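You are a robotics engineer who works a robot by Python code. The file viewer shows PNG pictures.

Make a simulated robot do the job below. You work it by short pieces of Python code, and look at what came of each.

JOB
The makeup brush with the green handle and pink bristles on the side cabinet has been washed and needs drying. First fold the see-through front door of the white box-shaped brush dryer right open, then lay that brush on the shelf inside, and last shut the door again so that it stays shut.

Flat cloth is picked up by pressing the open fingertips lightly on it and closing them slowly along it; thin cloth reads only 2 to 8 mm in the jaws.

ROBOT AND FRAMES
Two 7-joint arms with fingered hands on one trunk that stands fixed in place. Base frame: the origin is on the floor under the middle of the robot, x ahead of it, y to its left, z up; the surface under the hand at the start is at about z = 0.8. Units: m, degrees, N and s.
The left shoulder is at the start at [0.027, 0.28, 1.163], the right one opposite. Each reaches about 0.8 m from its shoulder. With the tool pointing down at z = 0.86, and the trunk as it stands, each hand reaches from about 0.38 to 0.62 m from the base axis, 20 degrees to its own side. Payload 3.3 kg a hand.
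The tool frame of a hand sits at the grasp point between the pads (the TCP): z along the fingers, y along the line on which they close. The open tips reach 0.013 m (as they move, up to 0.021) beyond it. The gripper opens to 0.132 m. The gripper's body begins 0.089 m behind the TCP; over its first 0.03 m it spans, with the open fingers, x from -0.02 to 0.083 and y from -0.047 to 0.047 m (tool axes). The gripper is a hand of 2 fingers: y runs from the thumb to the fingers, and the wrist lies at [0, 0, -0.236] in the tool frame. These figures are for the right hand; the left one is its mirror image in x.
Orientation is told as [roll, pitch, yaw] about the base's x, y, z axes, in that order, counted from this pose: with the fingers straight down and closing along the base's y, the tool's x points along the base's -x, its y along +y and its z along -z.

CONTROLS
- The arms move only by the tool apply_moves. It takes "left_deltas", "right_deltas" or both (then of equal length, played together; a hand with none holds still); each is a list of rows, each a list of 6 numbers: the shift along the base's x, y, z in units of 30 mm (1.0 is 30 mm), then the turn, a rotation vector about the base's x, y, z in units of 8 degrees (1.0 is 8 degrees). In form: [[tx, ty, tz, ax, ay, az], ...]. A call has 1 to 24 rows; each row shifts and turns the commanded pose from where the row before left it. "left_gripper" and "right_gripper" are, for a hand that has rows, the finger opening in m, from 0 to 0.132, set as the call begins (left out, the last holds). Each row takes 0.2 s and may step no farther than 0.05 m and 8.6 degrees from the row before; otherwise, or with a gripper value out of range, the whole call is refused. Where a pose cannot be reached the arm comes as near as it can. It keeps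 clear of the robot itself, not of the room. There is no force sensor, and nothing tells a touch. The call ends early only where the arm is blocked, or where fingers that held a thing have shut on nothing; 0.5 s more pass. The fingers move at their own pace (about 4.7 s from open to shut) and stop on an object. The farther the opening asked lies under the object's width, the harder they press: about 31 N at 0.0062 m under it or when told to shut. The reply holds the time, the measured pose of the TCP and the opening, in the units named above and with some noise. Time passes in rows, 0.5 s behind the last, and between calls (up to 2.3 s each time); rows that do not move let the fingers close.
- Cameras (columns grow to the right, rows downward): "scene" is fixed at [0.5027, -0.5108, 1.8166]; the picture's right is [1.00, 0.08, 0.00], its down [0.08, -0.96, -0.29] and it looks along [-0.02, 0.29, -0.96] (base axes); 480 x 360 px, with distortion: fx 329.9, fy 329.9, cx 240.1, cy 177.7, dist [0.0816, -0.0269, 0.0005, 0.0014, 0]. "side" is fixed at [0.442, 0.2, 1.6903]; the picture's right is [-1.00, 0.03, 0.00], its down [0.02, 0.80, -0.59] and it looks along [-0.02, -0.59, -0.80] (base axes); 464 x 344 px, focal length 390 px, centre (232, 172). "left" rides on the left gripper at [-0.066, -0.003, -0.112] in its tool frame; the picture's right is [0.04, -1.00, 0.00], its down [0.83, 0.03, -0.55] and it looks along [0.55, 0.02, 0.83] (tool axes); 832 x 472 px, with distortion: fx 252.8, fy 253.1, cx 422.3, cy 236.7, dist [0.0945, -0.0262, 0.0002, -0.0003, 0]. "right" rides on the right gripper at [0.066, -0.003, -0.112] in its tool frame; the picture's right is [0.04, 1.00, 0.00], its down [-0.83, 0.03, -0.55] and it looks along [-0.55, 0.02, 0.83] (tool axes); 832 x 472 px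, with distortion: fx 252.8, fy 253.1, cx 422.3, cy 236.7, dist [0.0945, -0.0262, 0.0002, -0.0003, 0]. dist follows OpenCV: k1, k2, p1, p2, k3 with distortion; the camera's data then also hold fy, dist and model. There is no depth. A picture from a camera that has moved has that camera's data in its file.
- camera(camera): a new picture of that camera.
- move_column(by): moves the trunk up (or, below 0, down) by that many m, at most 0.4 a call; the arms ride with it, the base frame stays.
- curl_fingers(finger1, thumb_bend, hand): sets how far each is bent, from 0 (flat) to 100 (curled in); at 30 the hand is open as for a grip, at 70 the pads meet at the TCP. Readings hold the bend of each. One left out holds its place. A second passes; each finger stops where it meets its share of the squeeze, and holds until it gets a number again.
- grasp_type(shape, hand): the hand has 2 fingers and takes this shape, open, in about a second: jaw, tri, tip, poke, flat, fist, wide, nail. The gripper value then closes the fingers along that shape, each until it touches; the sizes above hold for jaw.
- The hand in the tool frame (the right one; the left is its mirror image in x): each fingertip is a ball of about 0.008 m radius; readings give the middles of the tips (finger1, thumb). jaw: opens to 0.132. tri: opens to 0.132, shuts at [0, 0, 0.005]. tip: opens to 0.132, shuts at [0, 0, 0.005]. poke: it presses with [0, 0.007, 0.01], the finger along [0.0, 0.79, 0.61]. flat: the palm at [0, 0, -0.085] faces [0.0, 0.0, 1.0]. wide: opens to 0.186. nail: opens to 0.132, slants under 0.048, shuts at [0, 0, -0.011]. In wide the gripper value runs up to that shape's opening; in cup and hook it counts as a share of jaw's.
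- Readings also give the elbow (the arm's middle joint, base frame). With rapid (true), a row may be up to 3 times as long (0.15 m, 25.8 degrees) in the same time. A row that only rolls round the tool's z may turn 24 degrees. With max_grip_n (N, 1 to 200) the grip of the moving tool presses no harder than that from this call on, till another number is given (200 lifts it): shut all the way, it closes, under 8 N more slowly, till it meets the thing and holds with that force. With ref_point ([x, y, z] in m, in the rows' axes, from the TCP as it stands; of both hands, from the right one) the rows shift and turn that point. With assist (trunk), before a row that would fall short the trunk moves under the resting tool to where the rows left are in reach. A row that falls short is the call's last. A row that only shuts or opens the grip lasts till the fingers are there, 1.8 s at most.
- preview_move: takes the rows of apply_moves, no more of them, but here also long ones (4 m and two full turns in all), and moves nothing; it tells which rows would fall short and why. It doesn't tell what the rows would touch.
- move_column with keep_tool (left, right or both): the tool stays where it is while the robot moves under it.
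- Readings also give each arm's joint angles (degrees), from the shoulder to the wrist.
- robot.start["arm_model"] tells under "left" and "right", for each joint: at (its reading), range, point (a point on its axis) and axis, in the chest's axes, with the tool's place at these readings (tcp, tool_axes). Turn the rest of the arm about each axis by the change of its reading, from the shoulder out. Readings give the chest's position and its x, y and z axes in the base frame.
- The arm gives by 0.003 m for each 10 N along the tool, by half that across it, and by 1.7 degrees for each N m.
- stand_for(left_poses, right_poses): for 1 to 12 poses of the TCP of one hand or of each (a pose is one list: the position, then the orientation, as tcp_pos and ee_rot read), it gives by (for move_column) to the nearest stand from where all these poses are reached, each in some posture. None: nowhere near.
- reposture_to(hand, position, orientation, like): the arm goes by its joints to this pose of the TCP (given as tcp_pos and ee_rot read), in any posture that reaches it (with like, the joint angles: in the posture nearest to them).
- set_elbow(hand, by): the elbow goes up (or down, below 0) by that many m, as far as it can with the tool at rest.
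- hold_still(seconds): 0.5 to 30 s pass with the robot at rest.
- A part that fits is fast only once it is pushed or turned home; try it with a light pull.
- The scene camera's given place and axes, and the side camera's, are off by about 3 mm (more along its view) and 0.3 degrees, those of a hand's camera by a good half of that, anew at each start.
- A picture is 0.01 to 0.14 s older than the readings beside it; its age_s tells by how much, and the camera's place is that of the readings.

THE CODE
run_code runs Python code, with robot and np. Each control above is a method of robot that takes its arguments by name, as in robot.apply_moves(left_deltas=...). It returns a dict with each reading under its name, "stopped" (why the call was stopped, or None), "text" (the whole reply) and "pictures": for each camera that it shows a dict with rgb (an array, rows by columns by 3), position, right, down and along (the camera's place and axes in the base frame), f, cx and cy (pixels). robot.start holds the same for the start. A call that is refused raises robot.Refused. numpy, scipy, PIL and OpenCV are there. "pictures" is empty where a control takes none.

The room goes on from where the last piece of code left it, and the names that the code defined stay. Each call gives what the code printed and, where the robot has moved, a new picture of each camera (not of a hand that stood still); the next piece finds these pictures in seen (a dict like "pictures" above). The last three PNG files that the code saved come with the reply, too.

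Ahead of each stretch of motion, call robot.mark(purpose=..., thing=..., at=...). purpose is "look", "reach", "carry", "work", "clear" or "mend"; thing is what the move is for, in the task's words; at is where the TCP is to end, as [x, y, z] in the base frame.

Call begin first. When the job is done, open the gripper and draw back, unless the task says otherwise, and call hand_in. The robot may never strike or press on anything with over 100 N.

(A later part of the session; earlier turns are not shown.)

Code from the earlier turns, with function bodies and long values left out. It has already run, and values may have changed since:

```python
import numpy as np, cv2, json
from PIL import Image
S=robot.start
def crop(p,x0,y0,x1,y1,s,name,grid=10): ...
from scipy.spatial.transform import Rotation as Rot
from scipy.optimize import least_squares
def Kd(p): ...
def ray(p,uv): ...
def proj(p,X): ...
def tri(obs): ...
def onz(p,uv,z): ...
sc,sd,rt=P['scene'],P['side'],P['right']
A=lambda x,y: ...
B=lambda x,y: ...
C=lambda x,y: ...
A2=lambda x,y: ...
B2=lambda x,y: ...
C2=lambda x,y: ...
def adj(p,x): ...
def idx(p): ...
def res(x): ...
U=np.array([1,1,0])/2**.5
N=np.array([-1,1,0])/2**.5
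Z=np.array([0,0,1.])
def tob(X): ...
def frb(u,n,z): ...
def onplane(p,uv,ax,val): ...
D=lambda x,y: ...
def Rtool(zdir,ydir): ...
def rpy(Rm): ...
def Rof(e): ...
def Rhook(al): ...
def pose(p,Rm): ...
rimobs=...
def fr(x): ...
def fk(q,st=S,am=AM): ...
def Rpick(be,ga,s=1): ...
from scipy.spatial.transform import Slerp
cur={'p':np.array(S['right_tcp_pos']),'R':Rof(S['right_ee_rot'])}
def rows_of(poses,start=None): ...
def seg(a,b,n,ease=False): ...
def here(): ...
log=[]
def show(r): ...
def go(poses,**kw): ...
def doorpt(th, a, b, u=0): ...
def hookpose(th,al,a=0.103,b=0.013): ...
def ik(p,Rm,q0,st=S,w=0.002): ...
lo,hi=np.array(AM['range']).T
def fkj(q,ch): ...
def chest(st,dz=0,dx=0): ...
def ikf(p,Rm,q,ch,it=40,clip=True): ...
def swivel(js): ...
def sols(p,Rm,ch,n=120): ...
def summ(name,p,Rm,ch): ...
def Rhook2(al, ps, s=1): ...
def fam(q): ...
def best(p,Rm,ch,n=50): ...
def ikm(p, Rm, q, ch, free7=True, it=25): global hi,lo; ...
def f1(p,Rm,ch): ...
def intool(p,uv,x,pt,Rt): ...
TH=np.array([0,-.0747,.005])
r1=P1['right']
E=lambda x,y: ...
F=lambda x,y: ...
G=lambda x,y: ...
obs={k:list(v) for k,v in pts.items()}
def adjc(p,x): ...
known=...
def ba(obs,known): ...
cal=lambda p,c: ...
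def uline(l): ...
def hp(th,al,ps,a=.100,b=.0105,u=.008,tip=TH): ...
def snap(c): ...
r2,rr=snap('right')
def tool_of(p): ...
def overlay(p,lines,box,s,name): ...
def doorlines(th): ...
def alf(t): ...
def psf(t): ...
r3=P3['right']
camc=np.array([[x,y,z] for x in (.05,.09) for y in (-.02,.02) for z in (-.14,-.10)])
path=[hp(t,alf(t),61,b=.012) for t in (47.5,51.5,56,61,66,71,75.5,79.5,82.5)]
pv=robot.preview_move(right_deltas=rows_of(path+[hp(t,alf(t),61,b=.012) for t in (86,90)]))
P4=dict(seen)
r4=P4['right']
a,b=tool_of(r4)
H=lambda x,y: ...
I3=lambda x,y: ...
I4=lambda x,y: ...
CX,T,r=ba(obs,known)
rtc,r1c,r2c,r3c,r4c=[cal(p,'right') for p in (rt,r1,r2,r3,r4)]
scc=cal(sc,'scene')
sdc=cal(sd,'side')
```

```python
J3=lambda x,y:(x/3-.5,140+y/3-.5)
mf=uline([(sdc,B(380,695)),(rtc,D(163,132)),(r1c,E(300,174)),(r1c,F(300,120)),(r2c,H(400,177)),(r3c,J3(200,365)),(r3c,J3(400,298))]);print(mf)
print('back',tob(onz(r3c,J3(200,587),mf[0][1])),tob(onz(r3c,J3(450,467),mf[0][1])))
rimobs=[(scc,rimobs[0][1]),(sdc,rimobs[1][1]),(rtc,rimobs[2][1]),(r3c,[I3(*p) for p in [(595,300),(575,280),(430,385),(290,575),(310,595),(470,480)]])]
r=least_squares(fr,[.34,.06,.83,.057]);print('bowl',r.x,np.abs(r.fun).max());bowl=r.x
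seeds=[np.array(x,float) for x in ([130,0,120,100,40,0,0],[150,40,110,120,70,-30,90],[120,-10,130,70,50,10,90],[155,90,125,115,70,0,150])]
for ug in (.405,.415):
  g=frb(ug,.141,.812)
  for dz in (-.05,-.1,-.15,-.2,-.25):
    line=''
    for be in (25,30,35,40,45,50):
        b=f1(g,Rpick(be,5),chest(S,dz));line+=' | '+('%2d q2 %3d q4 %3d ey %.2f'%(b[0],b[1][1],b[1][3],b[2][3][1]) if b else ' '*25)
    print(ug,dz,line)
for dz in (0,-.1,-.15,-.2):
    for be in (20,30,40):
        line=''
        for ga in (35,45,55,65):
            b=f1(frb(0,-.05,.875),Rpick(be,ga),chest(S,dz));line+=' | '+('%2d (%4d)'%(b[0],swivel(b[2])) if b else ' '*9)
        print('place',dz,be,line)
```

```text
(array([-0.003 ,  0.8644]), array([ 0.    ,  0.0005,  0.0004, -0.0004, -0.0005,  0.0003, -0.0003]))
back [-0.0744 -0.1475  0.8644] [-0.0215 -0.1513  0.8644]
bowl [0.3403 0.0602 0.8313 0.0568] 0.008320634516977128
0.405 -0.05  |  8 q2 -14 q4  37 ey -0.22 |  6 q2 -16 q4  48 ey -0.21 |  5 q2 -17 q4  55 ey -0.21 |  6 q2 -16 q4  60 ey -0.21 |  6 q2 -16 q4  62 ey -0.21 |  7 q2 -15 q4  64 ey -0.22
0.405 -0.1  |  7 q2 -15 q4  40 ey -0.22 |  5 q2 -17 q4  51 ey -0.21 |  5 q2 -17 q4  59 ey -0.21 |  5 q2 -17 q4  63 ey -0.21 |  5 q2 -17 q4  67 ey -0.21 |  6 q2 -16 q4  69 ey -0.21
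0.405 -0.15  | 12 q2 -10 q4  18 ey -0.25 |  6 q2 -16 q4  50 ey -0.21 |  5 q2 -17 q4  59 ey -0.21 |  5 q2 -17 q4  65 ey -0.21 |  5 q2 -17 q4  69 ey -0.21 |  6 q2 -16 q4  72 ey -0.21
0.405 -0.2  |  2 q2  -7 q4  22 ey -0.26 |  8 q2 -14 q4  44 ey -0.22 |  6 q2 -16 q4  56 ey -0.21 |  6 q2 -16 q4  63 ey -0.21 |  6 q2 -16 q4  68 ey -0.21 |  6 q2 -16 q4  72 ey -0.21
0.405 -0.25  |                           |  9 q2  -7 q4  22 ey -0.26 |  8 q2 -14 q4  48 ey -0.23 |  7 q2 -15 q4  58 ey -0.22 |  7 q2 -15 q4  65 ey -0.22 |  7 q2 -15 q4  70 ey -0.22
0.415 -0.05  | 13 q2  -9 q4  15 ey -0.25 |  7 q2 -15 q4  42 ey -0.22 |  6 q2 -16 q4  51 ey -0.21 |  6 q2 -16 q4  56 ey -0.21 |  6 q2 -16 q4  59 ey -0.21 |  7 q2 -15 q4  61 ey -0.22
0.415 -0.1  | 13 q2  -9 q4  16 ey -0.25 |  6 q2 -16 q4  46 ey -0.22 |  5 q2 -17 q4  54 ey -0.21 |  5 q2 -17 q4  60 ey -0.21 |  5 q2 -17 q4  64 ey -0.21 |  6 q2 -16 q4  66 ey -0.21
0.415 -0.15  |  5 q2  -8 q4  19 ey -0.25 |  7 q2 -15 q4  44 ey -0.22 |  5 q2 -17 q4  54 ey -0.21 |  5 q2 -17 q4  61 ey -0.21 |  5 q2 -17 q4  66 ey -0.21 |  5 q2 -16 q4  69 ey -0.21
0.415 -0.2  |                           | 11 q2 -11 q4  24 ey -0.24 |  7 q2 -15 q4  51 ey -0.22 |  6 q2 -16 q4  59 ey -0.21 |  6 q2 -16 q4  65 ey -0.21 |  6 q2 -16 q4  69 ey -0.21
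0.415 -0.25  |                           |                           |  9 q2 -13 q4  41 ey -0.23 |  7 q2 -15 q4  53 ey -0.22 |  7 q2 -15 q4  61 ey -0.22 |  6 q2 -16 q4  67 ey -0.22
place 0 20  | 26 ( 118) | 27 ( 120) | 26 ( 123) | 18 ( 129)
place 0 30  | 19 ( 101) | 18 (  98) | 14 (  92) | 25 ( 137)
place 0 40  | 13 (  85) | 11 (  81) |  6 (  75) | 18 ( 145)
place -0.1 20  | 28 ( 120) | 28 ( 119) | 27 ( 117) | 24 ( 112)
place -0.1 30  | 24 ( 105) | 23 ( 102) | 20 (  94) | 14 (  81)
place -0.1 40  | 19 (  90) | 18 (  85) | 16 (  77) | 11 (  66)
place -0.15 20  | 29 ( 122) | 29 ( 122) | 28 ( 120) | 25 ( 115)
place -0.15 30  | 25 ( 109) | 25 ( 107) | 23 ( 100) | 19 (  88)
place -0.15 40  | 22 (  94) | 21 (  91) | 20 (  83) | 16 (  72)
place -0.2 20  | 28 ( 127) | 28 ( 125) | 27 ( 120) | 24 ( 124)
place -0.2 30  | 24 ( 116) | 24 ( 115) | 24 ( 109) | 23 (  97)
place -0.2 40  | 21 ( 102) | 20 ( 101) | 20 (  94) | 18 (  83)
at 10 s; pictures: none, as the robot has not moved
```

```python
def capsule(a,b,ra,rb,n=6): return [(*(np.array(a)*(1-t)+np.array(b)*t),ra*(1-t)+rb*t) for t in np.linspace(0,1,n)]
def handmodel(tip=(.0155,.007),dip=(.028,-.010),pip=(.037,-.040),mcp=(.028,-.089)):
    s=[]
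    for sg in (1,-1):
        P_=[(0,sg*y,z) for y,z in (tip,dip,pip,mcp)];rr=(.008,.0095,.011,.011)
        for i in range(3): s+=capsule(P_[i],P_[i+1],rr[i],rr[i+1])
    for x in (-.012,.012):
        for y in np.linspace(-.037,.037,5): s+=capsule((x,y,-.095),(x,y,-.135),.01,.01,4)
    s+=capsule((0,0,-.14),(0,0,-.2),.036,.036,4)+capsule((0,0,-.21),(0,0,-.25),.048,.048,3)
    s+=capsule((.03,0,-.125),(.07,0,-.12),.012,.02,4)
    return np.array(s)
HM=handmodel()
BOXES={'lintel':((-.148,-.157,.9637),(.15,0,.975)),'shelf':((-.148,-.157,.8),(.15,-.003,.8644)),'w-':((-.148,-.157,.8),(-.138,0,.975)),'w+':((.141,-.157,.8),(.15,0,.975)),'door':((-.148,0,.84),(.152,.131,.853)),'table':((-.21,-.25,.77),(.95,.18,.8))}
def clear(p,Rm,hm=None):
    hm=HM if hm is None else hm
    c=tob(p+hm[:,:3]@Rm.T);out={}
    for k,(a,b) in BOXES.items():
        d=np.maximum(np.array(a)-c,c-np.array(b));out[k]=(np.linalg.norm(np.maximum(d,0),axis=1)+np.minimum(d.max(1),0)-hm[:,3]).min()
    return out
def Rz(a): return Rot.from_euler('z',a,degrees=True).as_matrix()
gp=np.array([0,0,.007])
for be in (25,32,40,45):
  for yw in (-30,-15,0,10,20):
    d=.026+(.07 if yw<0 else .085)*abs(np.sin(np.radians(yw)))-(0 if yw<=0 else .008)
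    bestc=None
    for ga in range(20,91,2):
        Rm=Rz(yw)@Rpick(be,ga);p=frb(0,-d,.9)-Rm@gp
        for _ in range(3):
            c=clear(p,Rm);p=p-Z*(min(c['shelf'],c['door']-.004)-.002)
        c=clear(p,Rm)
        if bestc is None or c['lintel']>bestc[1]: bestc=(ga,c['lintel'])
        if c['lintel']>.007:
            print(be,yw,'d %.3f'%d,'ga',ga,'drop %.4f'%((p+Rm@gp)[2]-.8644-.009),{k:round(v,3) for k,v in c.items()});break
    else: print(be,yw,'none',bestc)
def tipp(u,n,z,al,ps=61):
    Rm=Rhook2(al,ps,-1);return (frb(u,n,z)-Rm@TH,Rm)
out=[tipp(.007,.109,.8435,16.5),tipp(.005,.116,.840,15),tipp(.003,.123,.836,14),tipp(.002,.128,.832,13),tipp(.002,.136,.831,13),tipp(.004,.150,.834,14)]
for be in (28,32,36,40):
    Rp=Rpick(be,5);g=frb(.405,.141,.8095)-Rp@gp
    path=out+seg(out[-1],(g-.07*Rp[:,2],Rp),8)+[(g,Rp)]
    print(be,robot.preview_move(right_deltas=rows_of(path))['text'])
```

```text
25 -30 none (78, np.float64(0.002745142014019996))
25 -15 none (70, np.float64(0.004811213497200826))
25 0 d 0.026 ga 74 drop 0.0252 {'lintel': np.float64(0.007), 'shelf': np.float64(0.002), 'w-': np.float64(0.04), 'w+': np.float64(0.133), 'door': np.float64(0.011), 'table': np.float64(0.064)}
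25 10 none (76, np.float64(0.005714691536139915))
25 20 none (82, np.float64(0.0020201629131238012))
32 -30 none (74, np.float64(0.0030456034032705463))
32 -15 none (72, np.float64(0.0049787329140111945))
32 0 d 0.026 ga 70 drop 0.0239 {'lintel': np.float64(0.007), 'shelf': np.float64(0.002), 'w-': np.float64(0.022), 'w+': np.float64(0.133), 'door': np.float64(0.012), 'table': np.float64(0.065)}
32 10 none (74, np.float64(0.005489364883040868))
32 20 none (88, np.float64(0.0013450788005869956))
40 -30 none (74, np.float64(0.0034886274970458257))
40 -15 none (72, np.float64(0.005351508572148174))
40 0 d 0.026 ga 70 drop 0.0244 {'lintel': np.float64(0.007), 'shelf': np.float64(0.002), 'w-': np.float64(0.003), 'w+': np.float64(0.133), 'door': np.float64(0.011), 'table': np.float64(0.064)}
40 10 none (76, np.float64(0.004921366222430678))
40 20 none (90, np.float64(0.0012999999999999783))
45 -30 none (64, np.float64(0.004182872534298655))
45 -15 none (68, np.float64(0.005593693660520659))
45 0 d 0.026 ga 68 drop 0.0240 {'lintel': np.float64(0.007), 'shelf': np.float64(0.002), 'w-': np.float64(-0.009), 'w+': np.float64(0.133), 'door': np.float64(0.012), 'table': np.float64(0.065)}
45 10 none (82, np.float64(0.0021673901216325946))
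45 20 none (90, np.float64(0.0012999999999999783))
28 right hand would fall short: row 9, 10, 11, 12, 13, 14, 15 (row 9: joint 1, 3 at its end (1 is at the shoulder); short by 0.013 m and 2.0 degrees; another posture of the arm reaches the last pose; with assist the robot looks for a place from which the rows are in reach)
right fingertips at the last pose, as now bent (base frame): [[0.57, -0.098, 0.807], [0.675, -0.203, 0.82]]
32 right hand would fall short: row 9, 10, 11, 12, 13, 14, 15 (row 9: joint 1, 3 at its end (1 is at the shoulder); short by 0.009 m and 2.0 degrees; another posture of the arm reaches the last pose; with assist the robot looks for a place from which the rows are in reach)
right fingertips at the last pose, as now bent (base frame): [[0.57, -0.099, 0.807], [0.675, -0.204, 0.82]]
36 right hand would fall short: row 9, 10, 11, 12, 13, 14, 15 (row 9: joint 1, 3 at its end (1 is at the shoulder); short by 0.005 m and 1.0 degrees; another posture of the arm reaches the last pose; with assist the robot looks for a place from which the rows are in reach)
right fingertips at the last pose, as now bent (base frame): [[0.57, -0.099, 0.806], [0.675, -0.204, 0.819]]
40 right hand would fall short: row 10, 11, 12, 13, 14, 15 (row 10: joint 1, 3 at its end (1 is at the shoulder); short by 0.043 m and 7.0 degrees; another posture of the arm reaches the last pose; with assist the robot looks for a place from which the rows are in reach)
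right fingertips at the last pose, as now bent (base frame): [[0.57, -0.099, 0.806], [0.675, -0.204, 0.819]]
at 10 s; pictures: scene, side
```

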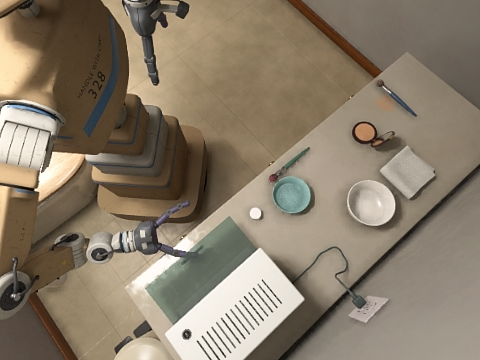

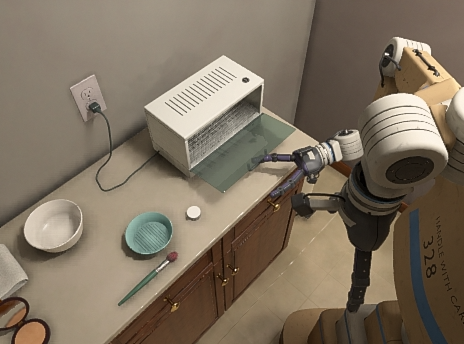

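```python
BOXES['bowl']=((.285,.003,.8),(.395,.115,.835));BOXES['cap']=((.2,.07,.8),(.24,.11,.818));BOXES['brush']=((.322,.127,.8),(.5,.155,.82))
HMopen=handmodel((.0745,.005),(.068,-.015),(.056,-.045))
def plan(q0,q1,ch,n=8,mg=12,hm=HMopen,cl=.025,wr=.12,mg2=6):
    m=np.full(7,float(mg));m[1]=mg2
    def f(x):
        Q=np.vstack([q0,x.reshape(-1,7),q1]);Fk=[fkj(q,ch) for q in Q];r=[]
        Pp=np.array([a[0] for a in Fk])
        r+=list((np.diff(Pp,axis=0)*10).ravel())
        for i in range(n): r+=list(cv2.Rodrigues(Fk[i+1][1]@Fk[i][1].T)[0].ravel()*wr*10)
        r+=list((np.radians(np.diff(Q,axis=0))*.7).ravel())
        for i in range(1,n):
            r+=list(np.maximum(0,m-np.minimum(Q[i]-lo,hi-Q[i]))*.15)
            r.append(max(0,cl-min(clear(Fk[i][0],Fk[i][1],hm).values()))*60)
        return np.array(r)
    x0=np.linspace(q0,q1,n+1)[1:-1].ravel()
    r=least_squares(f,x0,max_nfev=40)
    Q=np.vstack([q0,r.x.reshape(-1,7),q1])
    return Q,[fkj(q,ch)[:2] for q in Q]
chn=chest(log[-1])
qa=ikm(*out[-1],np.array(log[-1]['right_joint angles']),chn)[1];print(qa)
for be in (30,33,36):
    Rp=Rpick(be,5);g=frb(.42,.141,.8095)-Rp@gp
    prep=(g-.06*Rp[:,2],Rp)
    b=f1(*prep,chn);b2=f1(g,Rp,chn);print(be,b[0],b[1],b2 and (b2[0],b2[1]))
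    Q,W=plan(qa,b[1],chn)
    if be==33:
        for q,w in zip(Q,W): print(tob(w[0]),rpy(w[1]).round(0),q.round(0),round(min(clear(*w,HMopen).values()),3))
    path=out+W[1:-1]+[prep,(g,Rp)]
    print(robot.preview_move(right_deltas=rows_of(path))['text'])
```

```text
[150.6804 108.0505 127.5311 118.6837  62.1694  11.4208 -35.1701]
30 4.568724115229212 [106.4328 -18.4313 142.1295  59.4109  49.2476   4.5102  86.0728] (np.float64(9.387547674856942), array([ 91.3014, -13.6125, 137.4581,  33.0371,  47.0748,   9.3097,  98.1851]))
every row is in reach
right fingertips at the last pose, as now bent (base frame): [[0.58, -0.088, 0.807], [0.685, -0.193, 0.82]]
33 4.59706818834573 [106.7886 -18.3302 142.4029  63.5287  49.4324  -0.781   82.9013] (np.float64(8.14216454243575), array([ 92.8363, -14.8578, 138.3799,  39.9758,  46.0456,   3.2336,  94.1647]))
[0.0358 0.2157 0.8504] [ 61. -76. -45.] [151. 108. 128. 119.  62.  11. -35.] 0.012
[0.0083 0.1928 0.8383] [ 46. -68. -26.] [146.  96. 130. 115.  60.  11. -19.] 0.009
[0.0082 0.1249 0.8922] [ 15. -69.  12.] [143.  73. 134. 110.  63.  12.  -7.] 0.022
[0.0111 0.0875 0.8998] [ 10. -59.  20.] [138.  58. 136. 104.  63.  11.   8.] 0.024
[0.0341 0.0548 0.9006] [  4. -48.  27.] [130.  42. 138.  98.  62.   8.  23.] 0.021
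[0.1061 0.0548 0.8946] [  2. -40.  35.] [121.  23. 138.  91.  65.   5.  38.] 0.014
[0.2105 0.04   0.9354] [-11. -32.  51.] [120.   4. 137.  79.  60.   6.  52.] 0.023
[0.2905 0.0733 0.8992] [-10. -30.  51.] [112.  -8. 137.  71.  57.   1.  68.] 0.05
[0.3835 0.1459 0.8655] [ -6. -33.  48.] [107. -18. 142.  64.  49.  -1.  83.] 0.025
every row is in reach
right fingertips at the last pose, as now bent (base frame): [[0.58, -0.088, 0.807], [0.685, -0.193, 0.82]]
36 4.759382468282837 [106.6482 -18.0693 142.2406  66.8018  50.2005  -5.9822  80.1235] (np.float64(7.627482493222409), array([ 93.5116, -15.3725, 138.8972,  44.5993,  45.6809,  -2.204 ,  91.2433]))
every row is in reach
right fingertips at the last pose, as now bent (base frame): [[0.58, -0.088, 0.807], [0.685, -0.193, 0.82]]
at 10 s; pictures: scene, side
```

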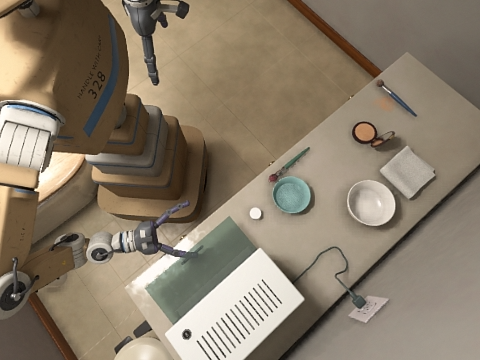

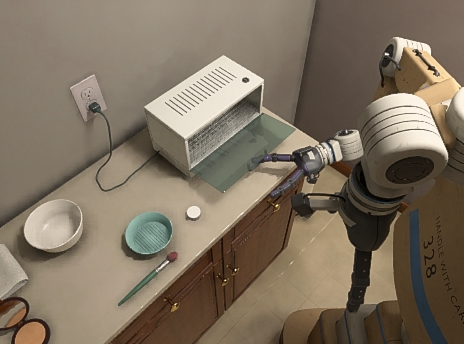

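```python
robot.mark(purpose='work',thing='front door of the brush dryer',at=list(map(float,out[-1][0])))
r=go(out)
```

```text
stopped None t 11.7 tcp box [0.0335 0.2175 0.8536] cmd [0.0358 0.2157 0.8504] rot [60.0, -76.0, -44.5] [ 61. -76. -45.] w 0.132
 q [149.6, 107.3, 127.1, 120.7, 63.3, 11.1, -36.6] elbow [-0.0144, -0.5484, 1.0627] tips [[0.0001, 0.074, 0.0053], [-0.0002, -0.074, 0.005]] bend [30.0, 30.0] chest [0.0096, -0.002, 1.1622]
at 12 s; pictures: scene, right, side
```

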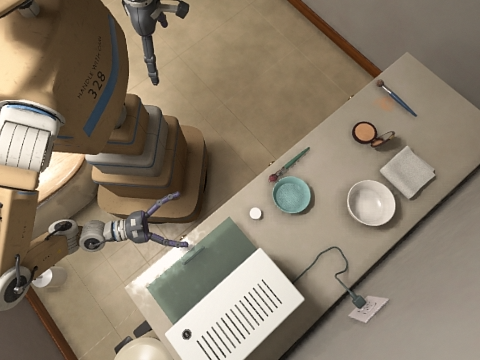

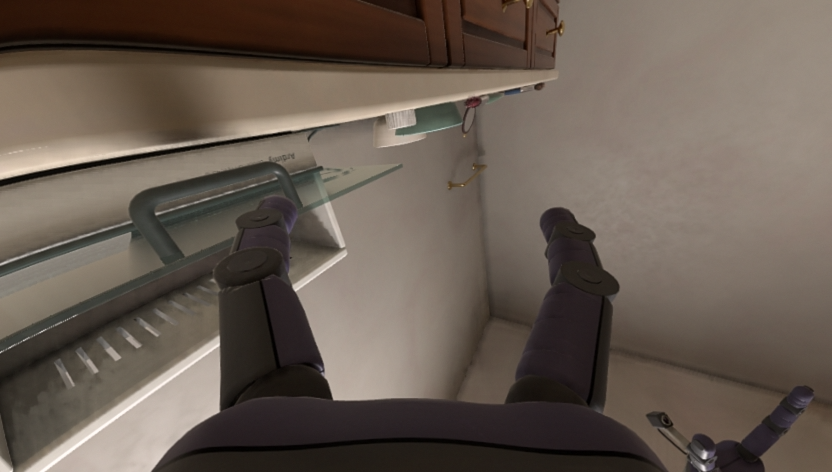

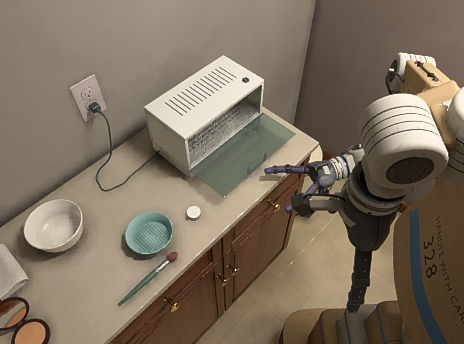

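```python
P5=dict(seen);r5=P5['right'];r5['cam']='right';r5c=cal(r5,'right')
HN,HZ=0.0053,0.8473
a,b=tool_of(r5);print(tob(a),tob(a+b@TH),tob(cur['p']+cur['R']@TH),tob(r5c['position']))
for th in (84,86,88,90):
    X=doorpt(th,.1245,-.002,.15);print(th,proj(r5c,X),proj(cal(P5['side'],'side'),X))
overlay(r5c,doorlines(88),(100,110,460,330),3,'a.png')
overlay(cal(P5['side'],'side'),doorlines(88),(170,70,320,210),7,'b.png')
def bez(c,t):
    c=[np.array(x,float) for x in c]
    while len(c)>1: c=[a*(1-t)+b*t for a,b in zip(c[:-1],c[1:])]
    return c[0]
def sample(f,vmax=.034,wmax=7.,ease=(3,3),nmax=24):
    ts=np.linspace(0,1,201);Ps=[f(t) for t in ts]
    d=[max(np.linalg.norm(b[0]-a[0])/vmax,np.degrees(Rot.from_matrix(b[1]@a[1].T).magnitude())/wmax) for a,b in zip(Ps[:-1],Ps[1:])]
    s=np.concatenate([[0],np.cumsum(d)])
    for n in range(1,99):
        w=np.minimum(np.minimum(np.arange(1,n+1)/ease[0],np.arange(n,0,-1)/ease[1]),1.)
        if w.sum()>=s[-1]:break
    return [f(min(1,t)) for t in np.interp(np.cumsum(w)/w.sum()*s[-1],s,ts)]
def curve(a,b,mids,ro=(0,1/3,2/3,1)):
    sl=Slerp([0,1],Rot.from_matrix([a[1],b[1]]))
    return lambda t:(bez([a[0]]+list(mids)+[b[0]],t),sl(float(np.clip(bez(ro,t),0,1))).as_matrix())
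Rp=Rpick(31,4);g=frb(.42,.141,.8095)-Rp@gp;prep=(g-.055*Rp[:,2]+.008*U,Rp)
for m1,ro in (((.03,.17,.93),(0,.7,1,1)),((.05,.15,.93),(0,.6,1,1)),((.02,.14,.93),(0,.9,1,1))):
    path=sample(curve(here(),prep,[frb(*m1),frb(.30,.13,.93)],ro))
    print(len(path),robot.preview_move(right_deltas=rows_of(path+[(g,Rp)]))['text'].split('\n')[0])
    print([round(min(clear(*w,HMopen).values()),3).item() for w in path])
```

```text
[0.036  0.2164 0.8525] [0.0039 0.1508 0.836 ] [0.004 0.15  0.834] [-0.0658  0.2871  0.8006]
84 [[403.5325 180.1256]] [[222.7826 193.7598]]
86 [[403.0451 176.0092]] [[222.9426 194.7944]]
88 [[402.4262 171.81  ]] [[223.0591 195.7903]]
90 [[401.6734 167.5341]] [[223.1324 196.7465]]
17 right hand would fall short: row 7, 8, 9, 10, 11, 12, 13, 14, 15, 16, 17, 18 (row 7: joint 1, 3 at its end (1 is at the shoulder); short by 0.019 m and 4.0 degrees; another posture of the arm reaches the last pose; with assist the robot looks for a place from which the rows are in reach)
[0.008, 0.002, 0.002, 0.015, 0.026, 0.036, 0.044, 0.049, 0.055, 0.074, 0.077, 0.063, 0.056, 0.048, 0.036, 0.026, 0.021]
16 right hand would fall short: row 6, 7, 8, 9, 10, 11, 12, 13, 14, 15, 16, 17 (row 6: joint 1, 3 at its end (1 is at the shoulder); short by 0.008 m and 2.0 degrees; another posture of the arm reaches the last pose; with assist the robot looks for a place from which the rows are in reach)
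[0.007, -0.002, 0.005, 0.019, 0.03, 0.04, 0.047, 0.052, 0.07, 0.08, 0.064, 0.057, 0.048, 0.036, 0.026, 0.021]
17 every row is in reach
[0.008, 0.0, -0.001, 0.011, 0.022, 0.033, 0.042, 0.048, 0.052, 0.068, 0.083, 0.065, 0.057, 0.049, 0.037, 0.027, 0.021]
at 12 s; pictures: scene, side, a.png, b.png
```

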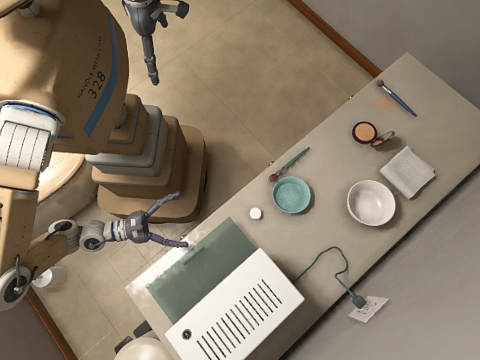

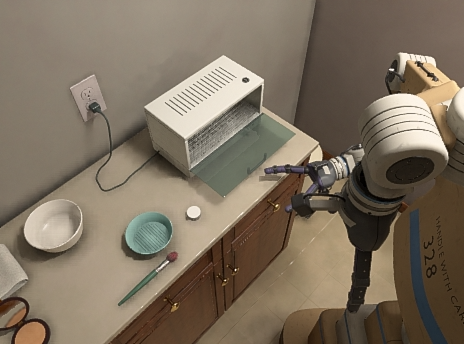

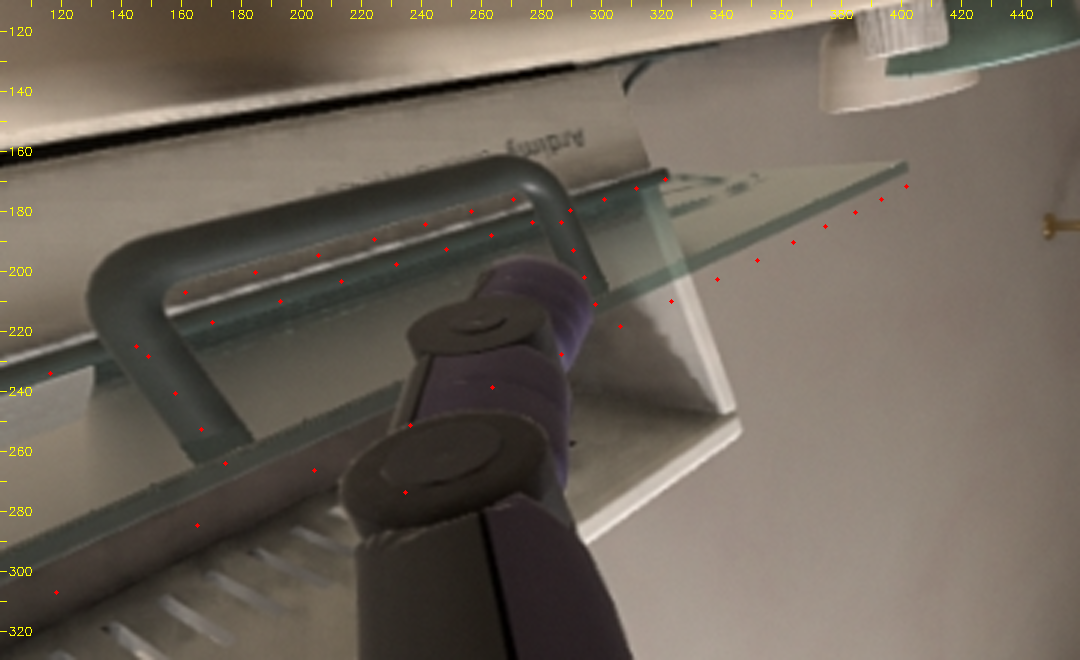

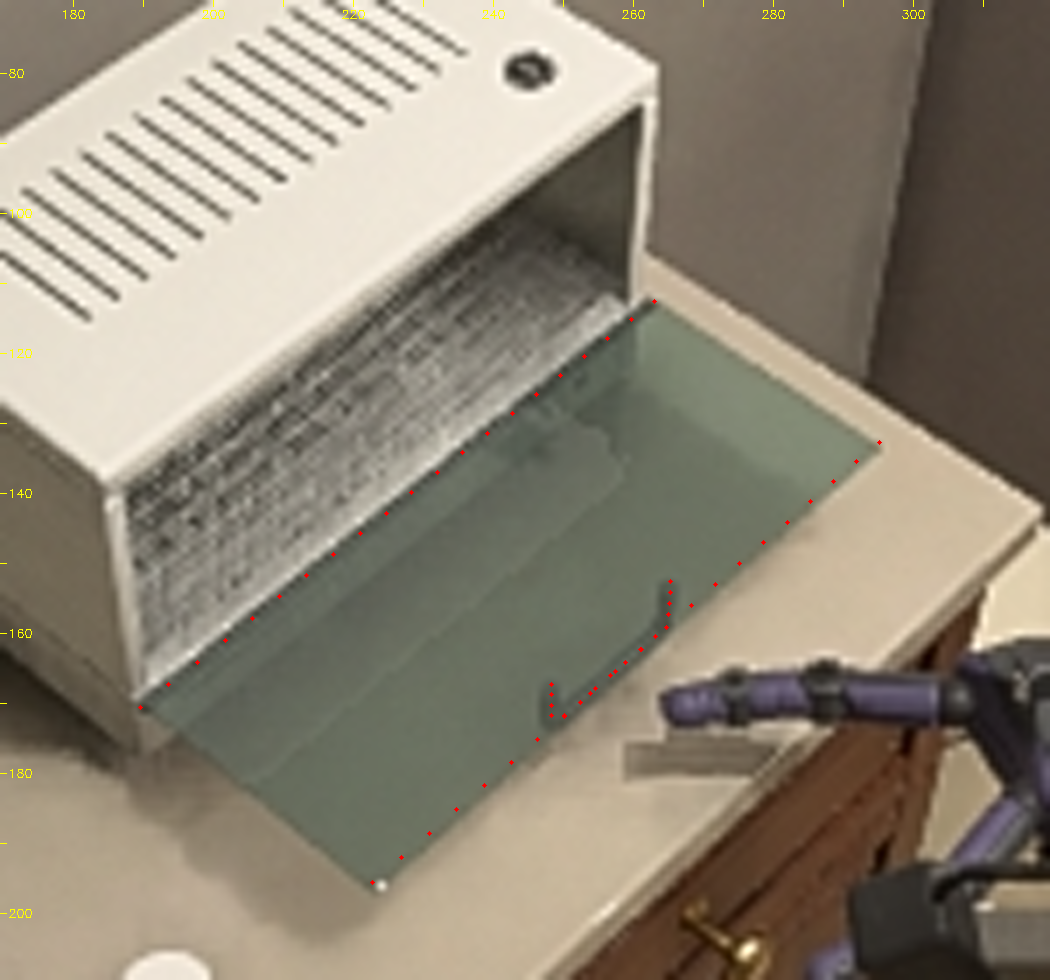

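```python
def curve_ref(a,b,mids,ro,ref):
    f=curve((a[0]+a[1]@ref,a[1]),(b[0]+b[1]@ref,b[1]),mids,ro)
    def h(t):
        p,Rm=f(t);return (p-Rm@ref,Rm)
    return h
cands=[]
for mids,ro in (([(0,.16,.92),(-.03,.04,.91),(.3,.06,.92)],(0,.6,1,1,1)),([(0,.16,.92),(-.03,.05,.91),(.3,.06,.92)],(0,.7,1,1,1)),([(0,.16,.92),(-.06,.05,.91),(.3,.06,.92)],(0,.6,1,1,1)),([(0,.16,.92),(0,.05,.91),(.3,.06,.92)],(0,.8,1,1,1))):
    path=sample(curve_ref(here(),prep,[frb(*m) for m in mids],ro,TH))
    cands.append(path)
    print(len(path),robot.preview_move(right_deltas=rows_of(path+[(g,Rp)]))['text'].split('\n')[0])
    print([round(min(clear(*w,HMopen).values()),3).item() for w in path])
    q=np.array(log[-1]['right_joint angles']);ms=[]
    for w in path:
        s=ikm(*w,q,chn)
        if s: q=s[1]
        ms.append(int(s[0]) if s else None)
    print(ms)
for w in cands[1]: print(tob(w[0]),rpy(w[1]).round(0))
```

```text
19 every row is in reach
[0.012, 0.011, 0.011, 0.016, 0.024, 0.032, 0.039, 0.045, 0.046, 0.046, 0.047, 0.061, 0.075, 0.057, 0.049, 0.042, 0.034, 0.026, 0.021]
[19, 19, 14, 11, 9, 9, 11, 14, 14, 14, 14, 13, 10, 8, 6, 5, 5, 5, 5]
20 every row is in reach
[0.012, 0.012, 0.011, 0.014, 0.02, 0.028, 0.035, 0.042, 0.046, 0.047, 0.046, 0.049, 0.066, 0.072, 0.055, 0.048, 0.042, 0.033, 0.025, 0.021]
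[19, 19, 14, 11, 9, 8, 9, 11, 15, 14, 14, 14, 12, 10, 8, 6, 5, 5, 5, 5]
20 every row is in reach
[0.012, 0.012, 0.011, 0.016, 0.023, 0.031, 0.038, 0.043, 0.046, 0.047, 0.046, 0.048, 0.066, 0.071, 0.054, 0.048, 0.042, 0.033, 0.025, 0.021]
[19, 19, 14, 11, 9, 9, 10, 12, 15, 14, 14, 14, 12, 10, 8, 6, 5, 5, 5, 5]
20 every row is in reach
[0.012, 0.012, 0.011, 0.013, 0.018, 0.024, 0.033, 0.04, 0.045, 0.046, 0.046, 0.049, 0.067, 0.072, 0.055, 0.049, 0.042, 0.033, 0.025, 0.021]
[19, 19, 15, 11, 9, 7, 8, 10, 15, 15, 14, 14, 12, 10, 8, 6, 5, 5, 5, 5]
[0.0349 0.2168 0.8536] [ 53. -76. -36.]
[0.0327 0.2181 0.8598] [ 38. -75. -19.]
[0.0292 0.2182 0.8686] [ 21. -72.  -0.]
[0.0259 0.216  0.8768] [ 11. -67.  13.]
[0.024  0.2113 0.8844] [  4. -62.  22.]
[0.025  0.2039 0.8915] [  0. -56.  29.]
[0.0314 0.1938 0.8977] [ -2. -51.  34.]
[0.0481 0.1806 0.903 ] [ -4. -45.  39.]
[0.0773 0.1671 0.9061] [ -4. -40.  42.]
[0.1086 0.1578 0.9068] [ -5. -37.  44.]
[0.1406 0.1512 0.9063] [ -5. -35.  45.]
[0.1729 0.1465 0.9048] [ -5. -34.  46.]
[0.2054 0.1432 0.9025] [ -5. -33.  46.]
[0.2379 0.1412 0.8995] [ -5. -32.  47.]
[0.2703 0.1402 0.8955] [ -5. -32.  47.]
[0.3026 0.1401 0.8905] [ -5. -31.  47.]
[0.3347 0.1408 0.884 ] [ -5. -31.  47.]
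[0.3661 0.1423 0.8753] [ -5. -31.  47.]
[0.3864 0.1438 0.8675] [ -5. -31.  47.]
[0.3961 0.1447 0.8625] [ -5. -31.  47.]
at 12 s; pictures: scene, side
```

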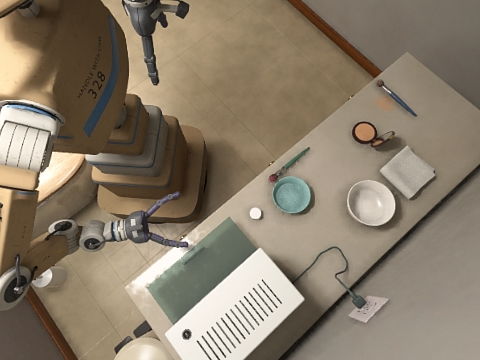

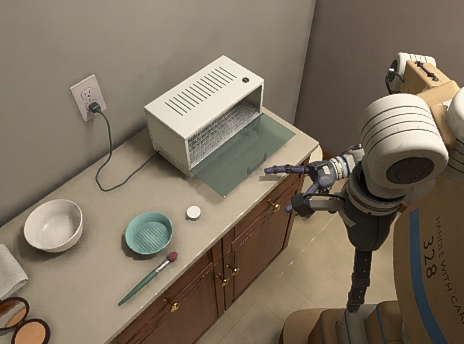

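```python
robot.mark(purpose='reach',thing='makeup brush with the green handle and pink bristles',at=list(map(float,g)))
r=go(cands[0],right_gripper=0.032)
```

```text
stopped stopped in row 19 (left hand): the arm was blocked (arm near the robot's body); the commanded pose is now the measured one t 16.0 tcp box [0.3823 0.1463 0.8739] cmd [0.3961 0.1447 0.8625] rot [-4.4, -30.6, 47.3] [ -4.7 -30.9  47.4] w 0.0315
 q [106.8, -19.4, 138.0, 61.3, 53.8, 1.2, 87.4] elbow [0.304, -0.2016, 1.2159] tips [[0.0002, 0.0238, 0.0049], [-0.0002, -0.0239, 0.005]] bend [60.0, 61.0] chest [0.0119, -0.0016, 1.1645]
clock: 16.0
left_tcp_pos: [0.2821, -0.0312, 1.1801]
left_ee_rot: [0.0, 0.1, 0.0]
left_width: 0.1316
left_shape: jaw
left_bend: [30.0, 30.0]
left_fingertips: [[-0.0005, 0.0736, 0.005], [0.0001, -0.0747, 0.0049]]
left_joint angles: [164.4, -21.6, -117.8, 66.1, -62.9, 83.2, -88.6]
left_elbow: [0.1198, 0.1498, 1.4122]
right_tcp_pos: [0.6051, -0.1635, 0.8739]
right_ee_rot: [-4.4, -30.6, 47.3]
right_width: 0.0315
right_shape: jaw
right_bend: [60.0, 61.0]
right_fingertips: [[0.0002, 0.0238, 0.0049], [-0.0002, -0.0239, 0.005]]
right_joint angles: [106.8, -19.4, 138.0, 61.3, 53.8, 1.2, 87.4]
right_elbow: [0.304, -0.2016, 1.2159]
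right joints allow a turn about the tool's z of: [90.0, 0.0]
trunk travel left (down, up): [-0.445, 0.316]
chest position: [0.0119, -0.0016, 1.1645]
chest axes: [[0.9993, 0.0001, -0.0381], [-0.0001, 1.0, 0.001], [0.0381, -0.001, 0.9993]]
stopped in row 19 (left hand): the arm was blocked (arm near the robot's body); the commanded pose is now the measured one
at 16 s; pictures: scene, right, side
```

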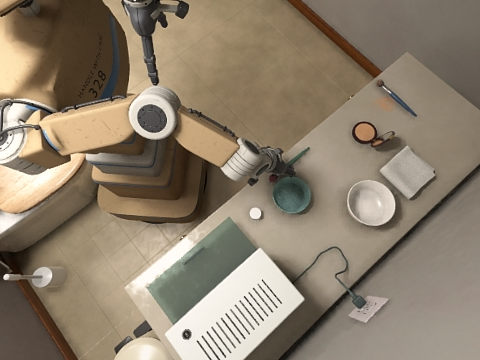

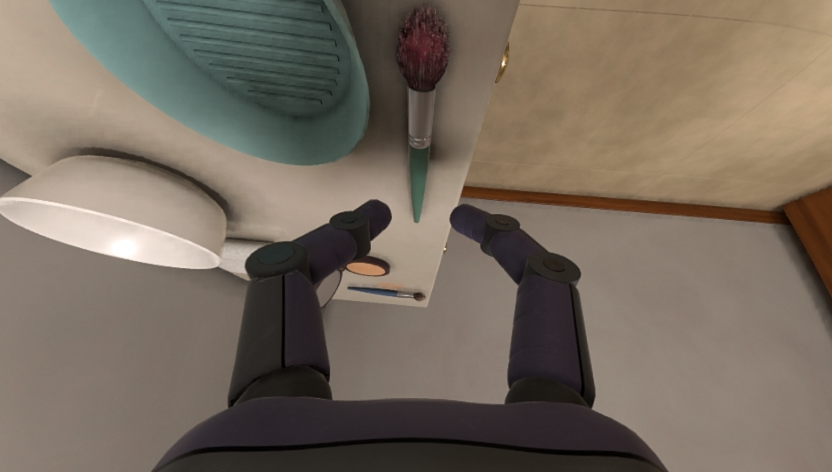

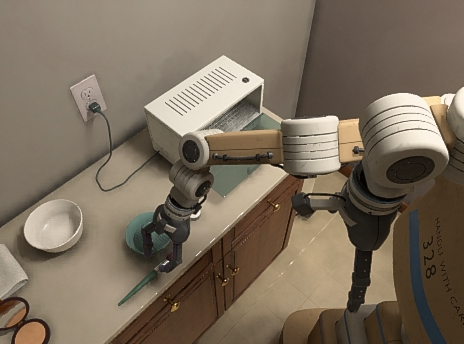

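```python
P6=dict(seen);r6=P6['right'];r6['cam']='right';r6c=cal(r6,'right');R6=log[-1]
a6,b6=tool_of(r6);print(tob(a6),rpy(b6),tob(R6['right_tcp_pos']))
for nm,uv,x in (('dip-',(258.5,217),.0095),('pip-',(247,262),.0105),('dip+',(573,230),.0095),('pip+',(589,277),.0105)):
    print('open',nm,intool(r6c,uv,x,a6,b6))
for nm,uv,x in (('dip-',(349,219),.0095),('pip-',(276,256),.0105),('dip+',(503,222),.0095),('pip+',(553,265),.0105),('tip-',(376,214),0),('tip+',(465,219),0)):
    print('32',nm,intool(r6c,uv,x,a6,b6))
print(proj(r6c,a6+np.array(R6['right_fingertips'])@b6.T))
crop(r6,220,180,620,420,3,'a.png')
overlay(r6c,[[T['bristle'],T['ferrule/handle'],T['handle end']],[frb(bowl[0]+.058*np.cos(t),bowl[1]+.058*np.sin(t),.832) for t in np.linspace(-1,1.6,20)]],(320,0,520,240),4,'b.png')
crop(P6['side'],110,170,230,310,7,'c.png')
```

```text
[0.3834 0.1462 0.8714] [ -4.2408 -30.6372  47.338 ] [0.3823 0.1463 0.8739]
open dip- [ 0.0095 -0.0688 -0.0176]
open pip- [ 0.0105 -0.0561 -0.0486]
open dip+ [ 0.0095  0.069  -0.0176]
open pip+ [ 0.0105  0.0579 -0.0499]
32 dip- [ 0.0095 -0.0314 -0.0159]
32 pip- [ 0.0105 -0.0488 -0.0451]
32 dip+ [ 0.0095  0.0394 -0.0127]
32 pip+ [ 0.0105  0.0485 -0.0444]
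32 tip- [ 0.     -0.0234  0.0072]
32 tip+ [0.     0.0257 0.0058]
[[461.8874 219.36  ]
 [374.3949 216.2297]]
at 16 s; pictures: a.png, b.png, c.png
```

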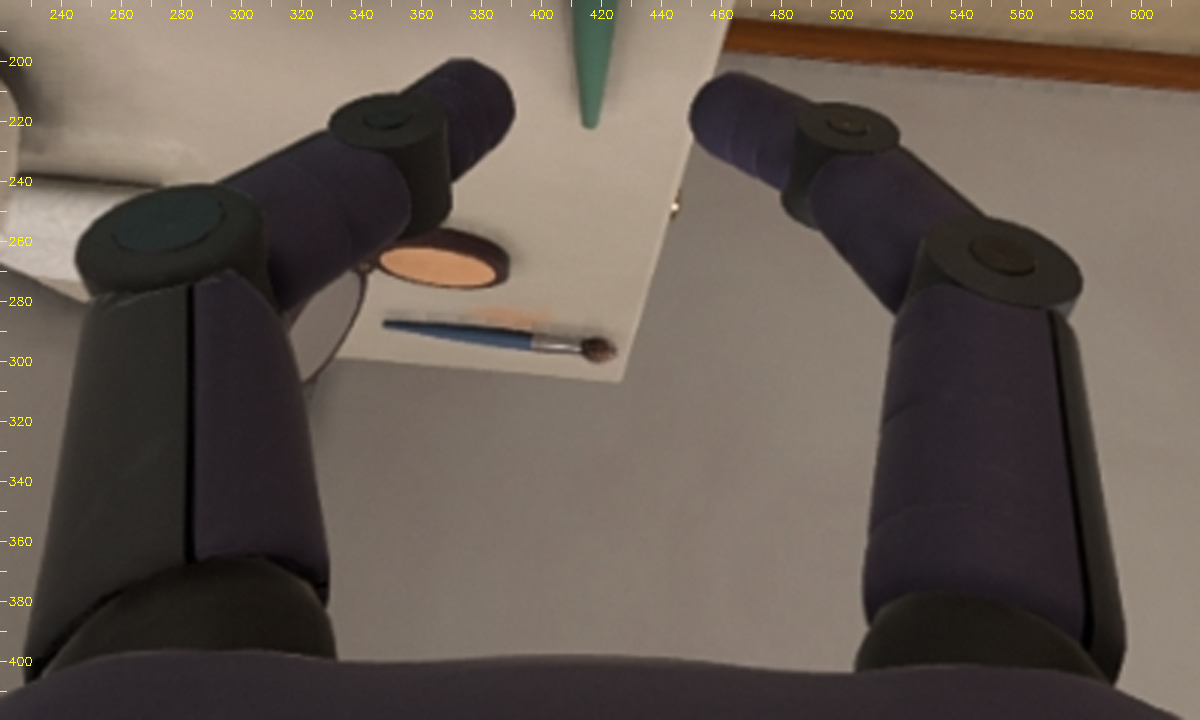

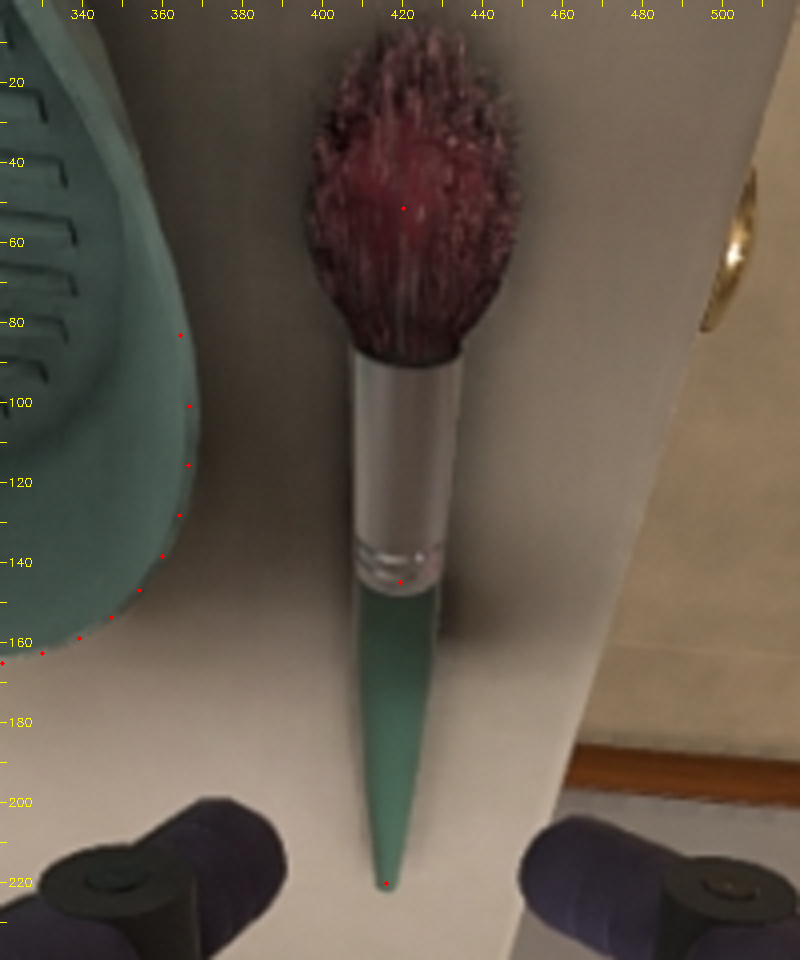

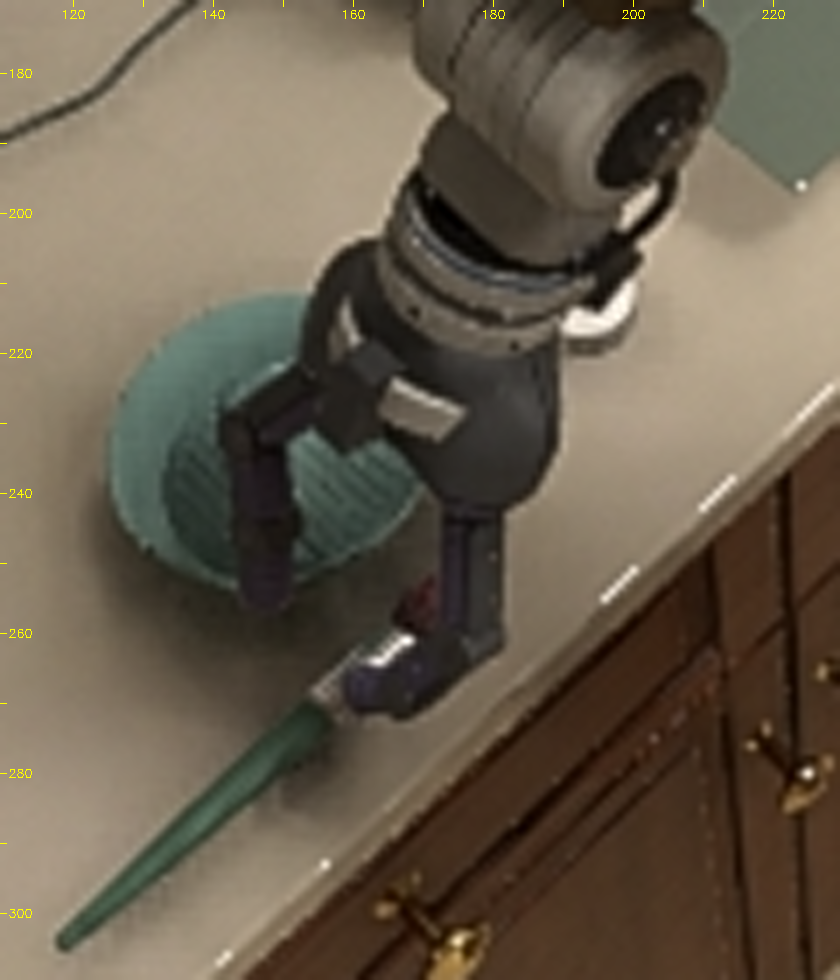

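```python
def handmodel(w):
    s=[];ty=w/2+.008
    pipy=np.interp(w,[0,.014,.032,.08,.132],[.040,.0445,.0487,.056,.057]);pipz=np.interp(w,[0,.032,.132],[-.041,-.0445,-.049])
    for sg in (1,-1):
        f=.62 if sg>0 else .33
        dy=ty+(pipy-ty)*(f if w<.1 else .33)
        P_=[(0,sg*y,z) for y,z in ((ty,.0055),(dy,-.0135 if w<.1 else -.0176),(pipy,pipz),(.029,-.089))];rr=(.008,.0095,.011,.011)
        for i in range(3): s+=capsule(P_[i],P_[i+1],rr[i],rr[i+1])
    for y in np.linspace(-.026,.026,5): s+=capsule((0,y,-.105),(0,y,-.135),.021,.022,4)
    for t in np.linspace(0,2*np.pi,16,endpoint=False): s.append((.015*np.cos(t),.015*np.sin(t)+.025*np.sign(round(np.sin(t),3)),-.091,.005))
    s+=capsule((0,0,-.15),(0,0,-.2),.032,.032,4)+capsule((0,0,-.22),(0,0,-.25),.048,.048,3)
    s+=capsule((.03,0,-.125),(.07,0,-.122),.01,.016,4)
    s+=capsule((-.028,0,-.112),(-.028,0,-.13),.013,.013,2)
    return np.array(s)
def drawhand(p,pos,Rm,hm,box,s,name):
    x0,y0,x1,y1=box;crop(p,x0,y0,x1,y1,s,name);im=np.array(Image.open(name));m=np.zeros(im.shape[:2],np.uint8)
    W=pos+hm[:,:3]@Rm.T
    for q,X,r_ in zip(proj(p,W),W,hm[:,3]):
        cv2.circle(m,(int((q[0]-x0+.5)*s),int((q[1]-y0+.5)*s)),int(s*p['f']*r_/((X-p['position'])@p['along'])),255,-1)
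    cv2.drawContours(im,cv2.findContours(m,cv2.RETR_LIST,cv2.CHAIN_APPROX_NONE)[0],-1,(255,0,0),1)
    Image.fromarray(im).save(name)
HMopen=handmodel(.132)
drawhand(cal(P6['side'],'side'),a6,b6,handmodel(.032),(120,170,230,290),8,'a.png')
drawhand(cal(P4['scene'],'scene'),*tool_of(r4),HMopen,(90,190,210,280),8,'b.png')
drawhand(sdc,*tool_of(rt),HMopen,(225,0,325,140),7,'c.png')
BOXES['door']=((-.148,0,.84),(.152,.131,.8515))
HM=handmodel(.022);gp=np.array([0,0,.005])
for be in (31,38,45):
  for yw in (0,15,30,45,60):
    line=''
    for d in (.015,.02,.025,.03,.04):
      bestc=None
      for ga in range(0,81,2):
        Rm=Rz(-yw)@Rpick(be,ga);p=frb(0.02,-d,.9)-Rm@gp
        for _ in range(4):
            c=clear(p,Rm);p=p-Z*(min(c['shelf'],c['door']-.002)-.0005)
        c=clear(p,Rm)
        if bestc is None or c['lintel']>bestc[1]: bestc=(ga,c['lintel'],(p+Rm@gp)[2]-.8644-.009)
        if c['lintel']>.005:break
      line+=' | d%2d ga %2d cl %4.1f drop %2d'%(d*1000,bestc[0],bestc[1]*1000,bestc[2]*1000)
    print(be,'%2d'%yw,line)
```

```text
31  0  | d15 ga 76 cl  5.5 drop 26 | d20 ga 80 cl  2.0 drop 32 | d25 ga 80 cl -2.3 drop 33 | d30 ga 56 cl -5.8 drop 20 | d40 ga 66 cl -7.5 drop 27
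31 15  | d15 ga 68 cl  5.0 drop 20 | d20 ga 78 cl  5.6 drop 29 | d25 ga 80 cl  1.0 drop 33 | d30 ga 80 cl -2.9 drop 34 | d40 ga 64 cl -7.2 drop 26
31 30  | d15 ga 64 cl  5.4 drop 19 | d20 ga 72 cl  5.1 drop 25 | d25 ga 80 cl  2.8 drop 33 | d30 ga 80 cl -1.6 drop 34 | d40 ga 52 cl -6.5 drop 19
31 45  | d15 ga 62 cl  5.7 drop 19 | d20 ga 74 cl  5.6 drop 27 | d25 ga 80 cl  2.7 drop 33 | d30 ga 40 cl -1.8 drop 12 | d40 ga 48 cl -5.4 drop 17
31 60  | d15 ga 10 cl  5.0 drop  3 | d20 ga 80 cl  4.9 drop 33 | d25 ga 40 cl  1.2 drop 12 | d30 ga 36 cl -1.1 drop 11 | d40 ga 46 cl -5.2 drop 15
38  0  | d15 ga 80 cl  5.1 drop 30 | d20 ga 58 cl -0.2 drop 18 | d25 ga 56 cl -2.4 drop 19 | d30 ga 54 cl -5.0 drop 20 | d40 ga 64 cl -6.2 drop 27
38 15  | d15 ga 70 cl  5.7 drop 22 | d20 ga 80 cl  4.8 drop 31 | d25 ga 80 cl  0.0 drop 33 | d30 ga 52 cl -2.7 drop 18 | d40 ga 58 cl -5.9 drop 23
38 30  | d15 ga 62 cl  5.3 drop 18 | d20 ga 72 cl  5.2 drop 26 | d25 ga 80 cl  2.7 drop 33 | d30 ga 44 cl -0.6 drop 14 | d40 ga 44 cl -4.1 drop 15
38 45  | d15 ga 14 cl  5.5 drop  4 | d20 ga 30 cl  5.1 drop  9 | d25 ga 80 cl  3.6 drop 33 | d30 ga 38 cl  2.1 drop 11 | d40 ga 38 cl -1.5 drop 11
38 60  | d15 ga  0 cl  8.0 drop  0 | d20 ga  6 cl  5.9 drop  1 | d25 ga 12 cl  5.1 drop  3 | d30 ga 22 cl  4.3 drop  6 | d40 ga 32 cl -0.2 drop  9
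45  0  | d15 ga 58 cl  4.0 drop 17 | d20 ga 56 cl  1.7 drop 18 | d25 ga 54 cl -0.7 drop 19 | d30 ga 58 cl -3.6 drop 24 | d40 ga 64 cl -5.6 drop 28
45 15  | d15 ga 42 cl  5.0 drop 12 | d20 ga 46 cl  3.7 drop 14 | d25 ga 50 cl  1.8 drop 16 | d30 ga 48 cl -0.3 drop 16 | d40 ga 54 cl -3.7 drop 22
45 30  | d15 ga 24 cl  6.6 drop  7 | d20 ga 28 cl  5.4 drop  8 | d25 ga 34 cl  4.5 drop 10 | d30 ga 36 cl  2.8 drop 11 | d40 ga 44 cl -1.1 drop 16
45 45  | d15 ga  2 cl  5.1 drop  0 | d20 ga 12 cl  5.6 drop  3 | d25 ga 18 cl  5.4 drop  5 | d30 ga 24 cl  5.8 drop  7 | d40 ga 36 cl  3.2 drop 11
45 60  | d15 ga  0 cl 18.7 drop  0 | d20 ga  0 cl 14.6 drop  0 | d25 ga  0 cl 11.0 drop  0 | d30 ga  0 cl  6.5 drop  0 | d40 ga 24 cl  6.4 drop  7
at 16 s; pictures: a.png, b.png, c.png
```

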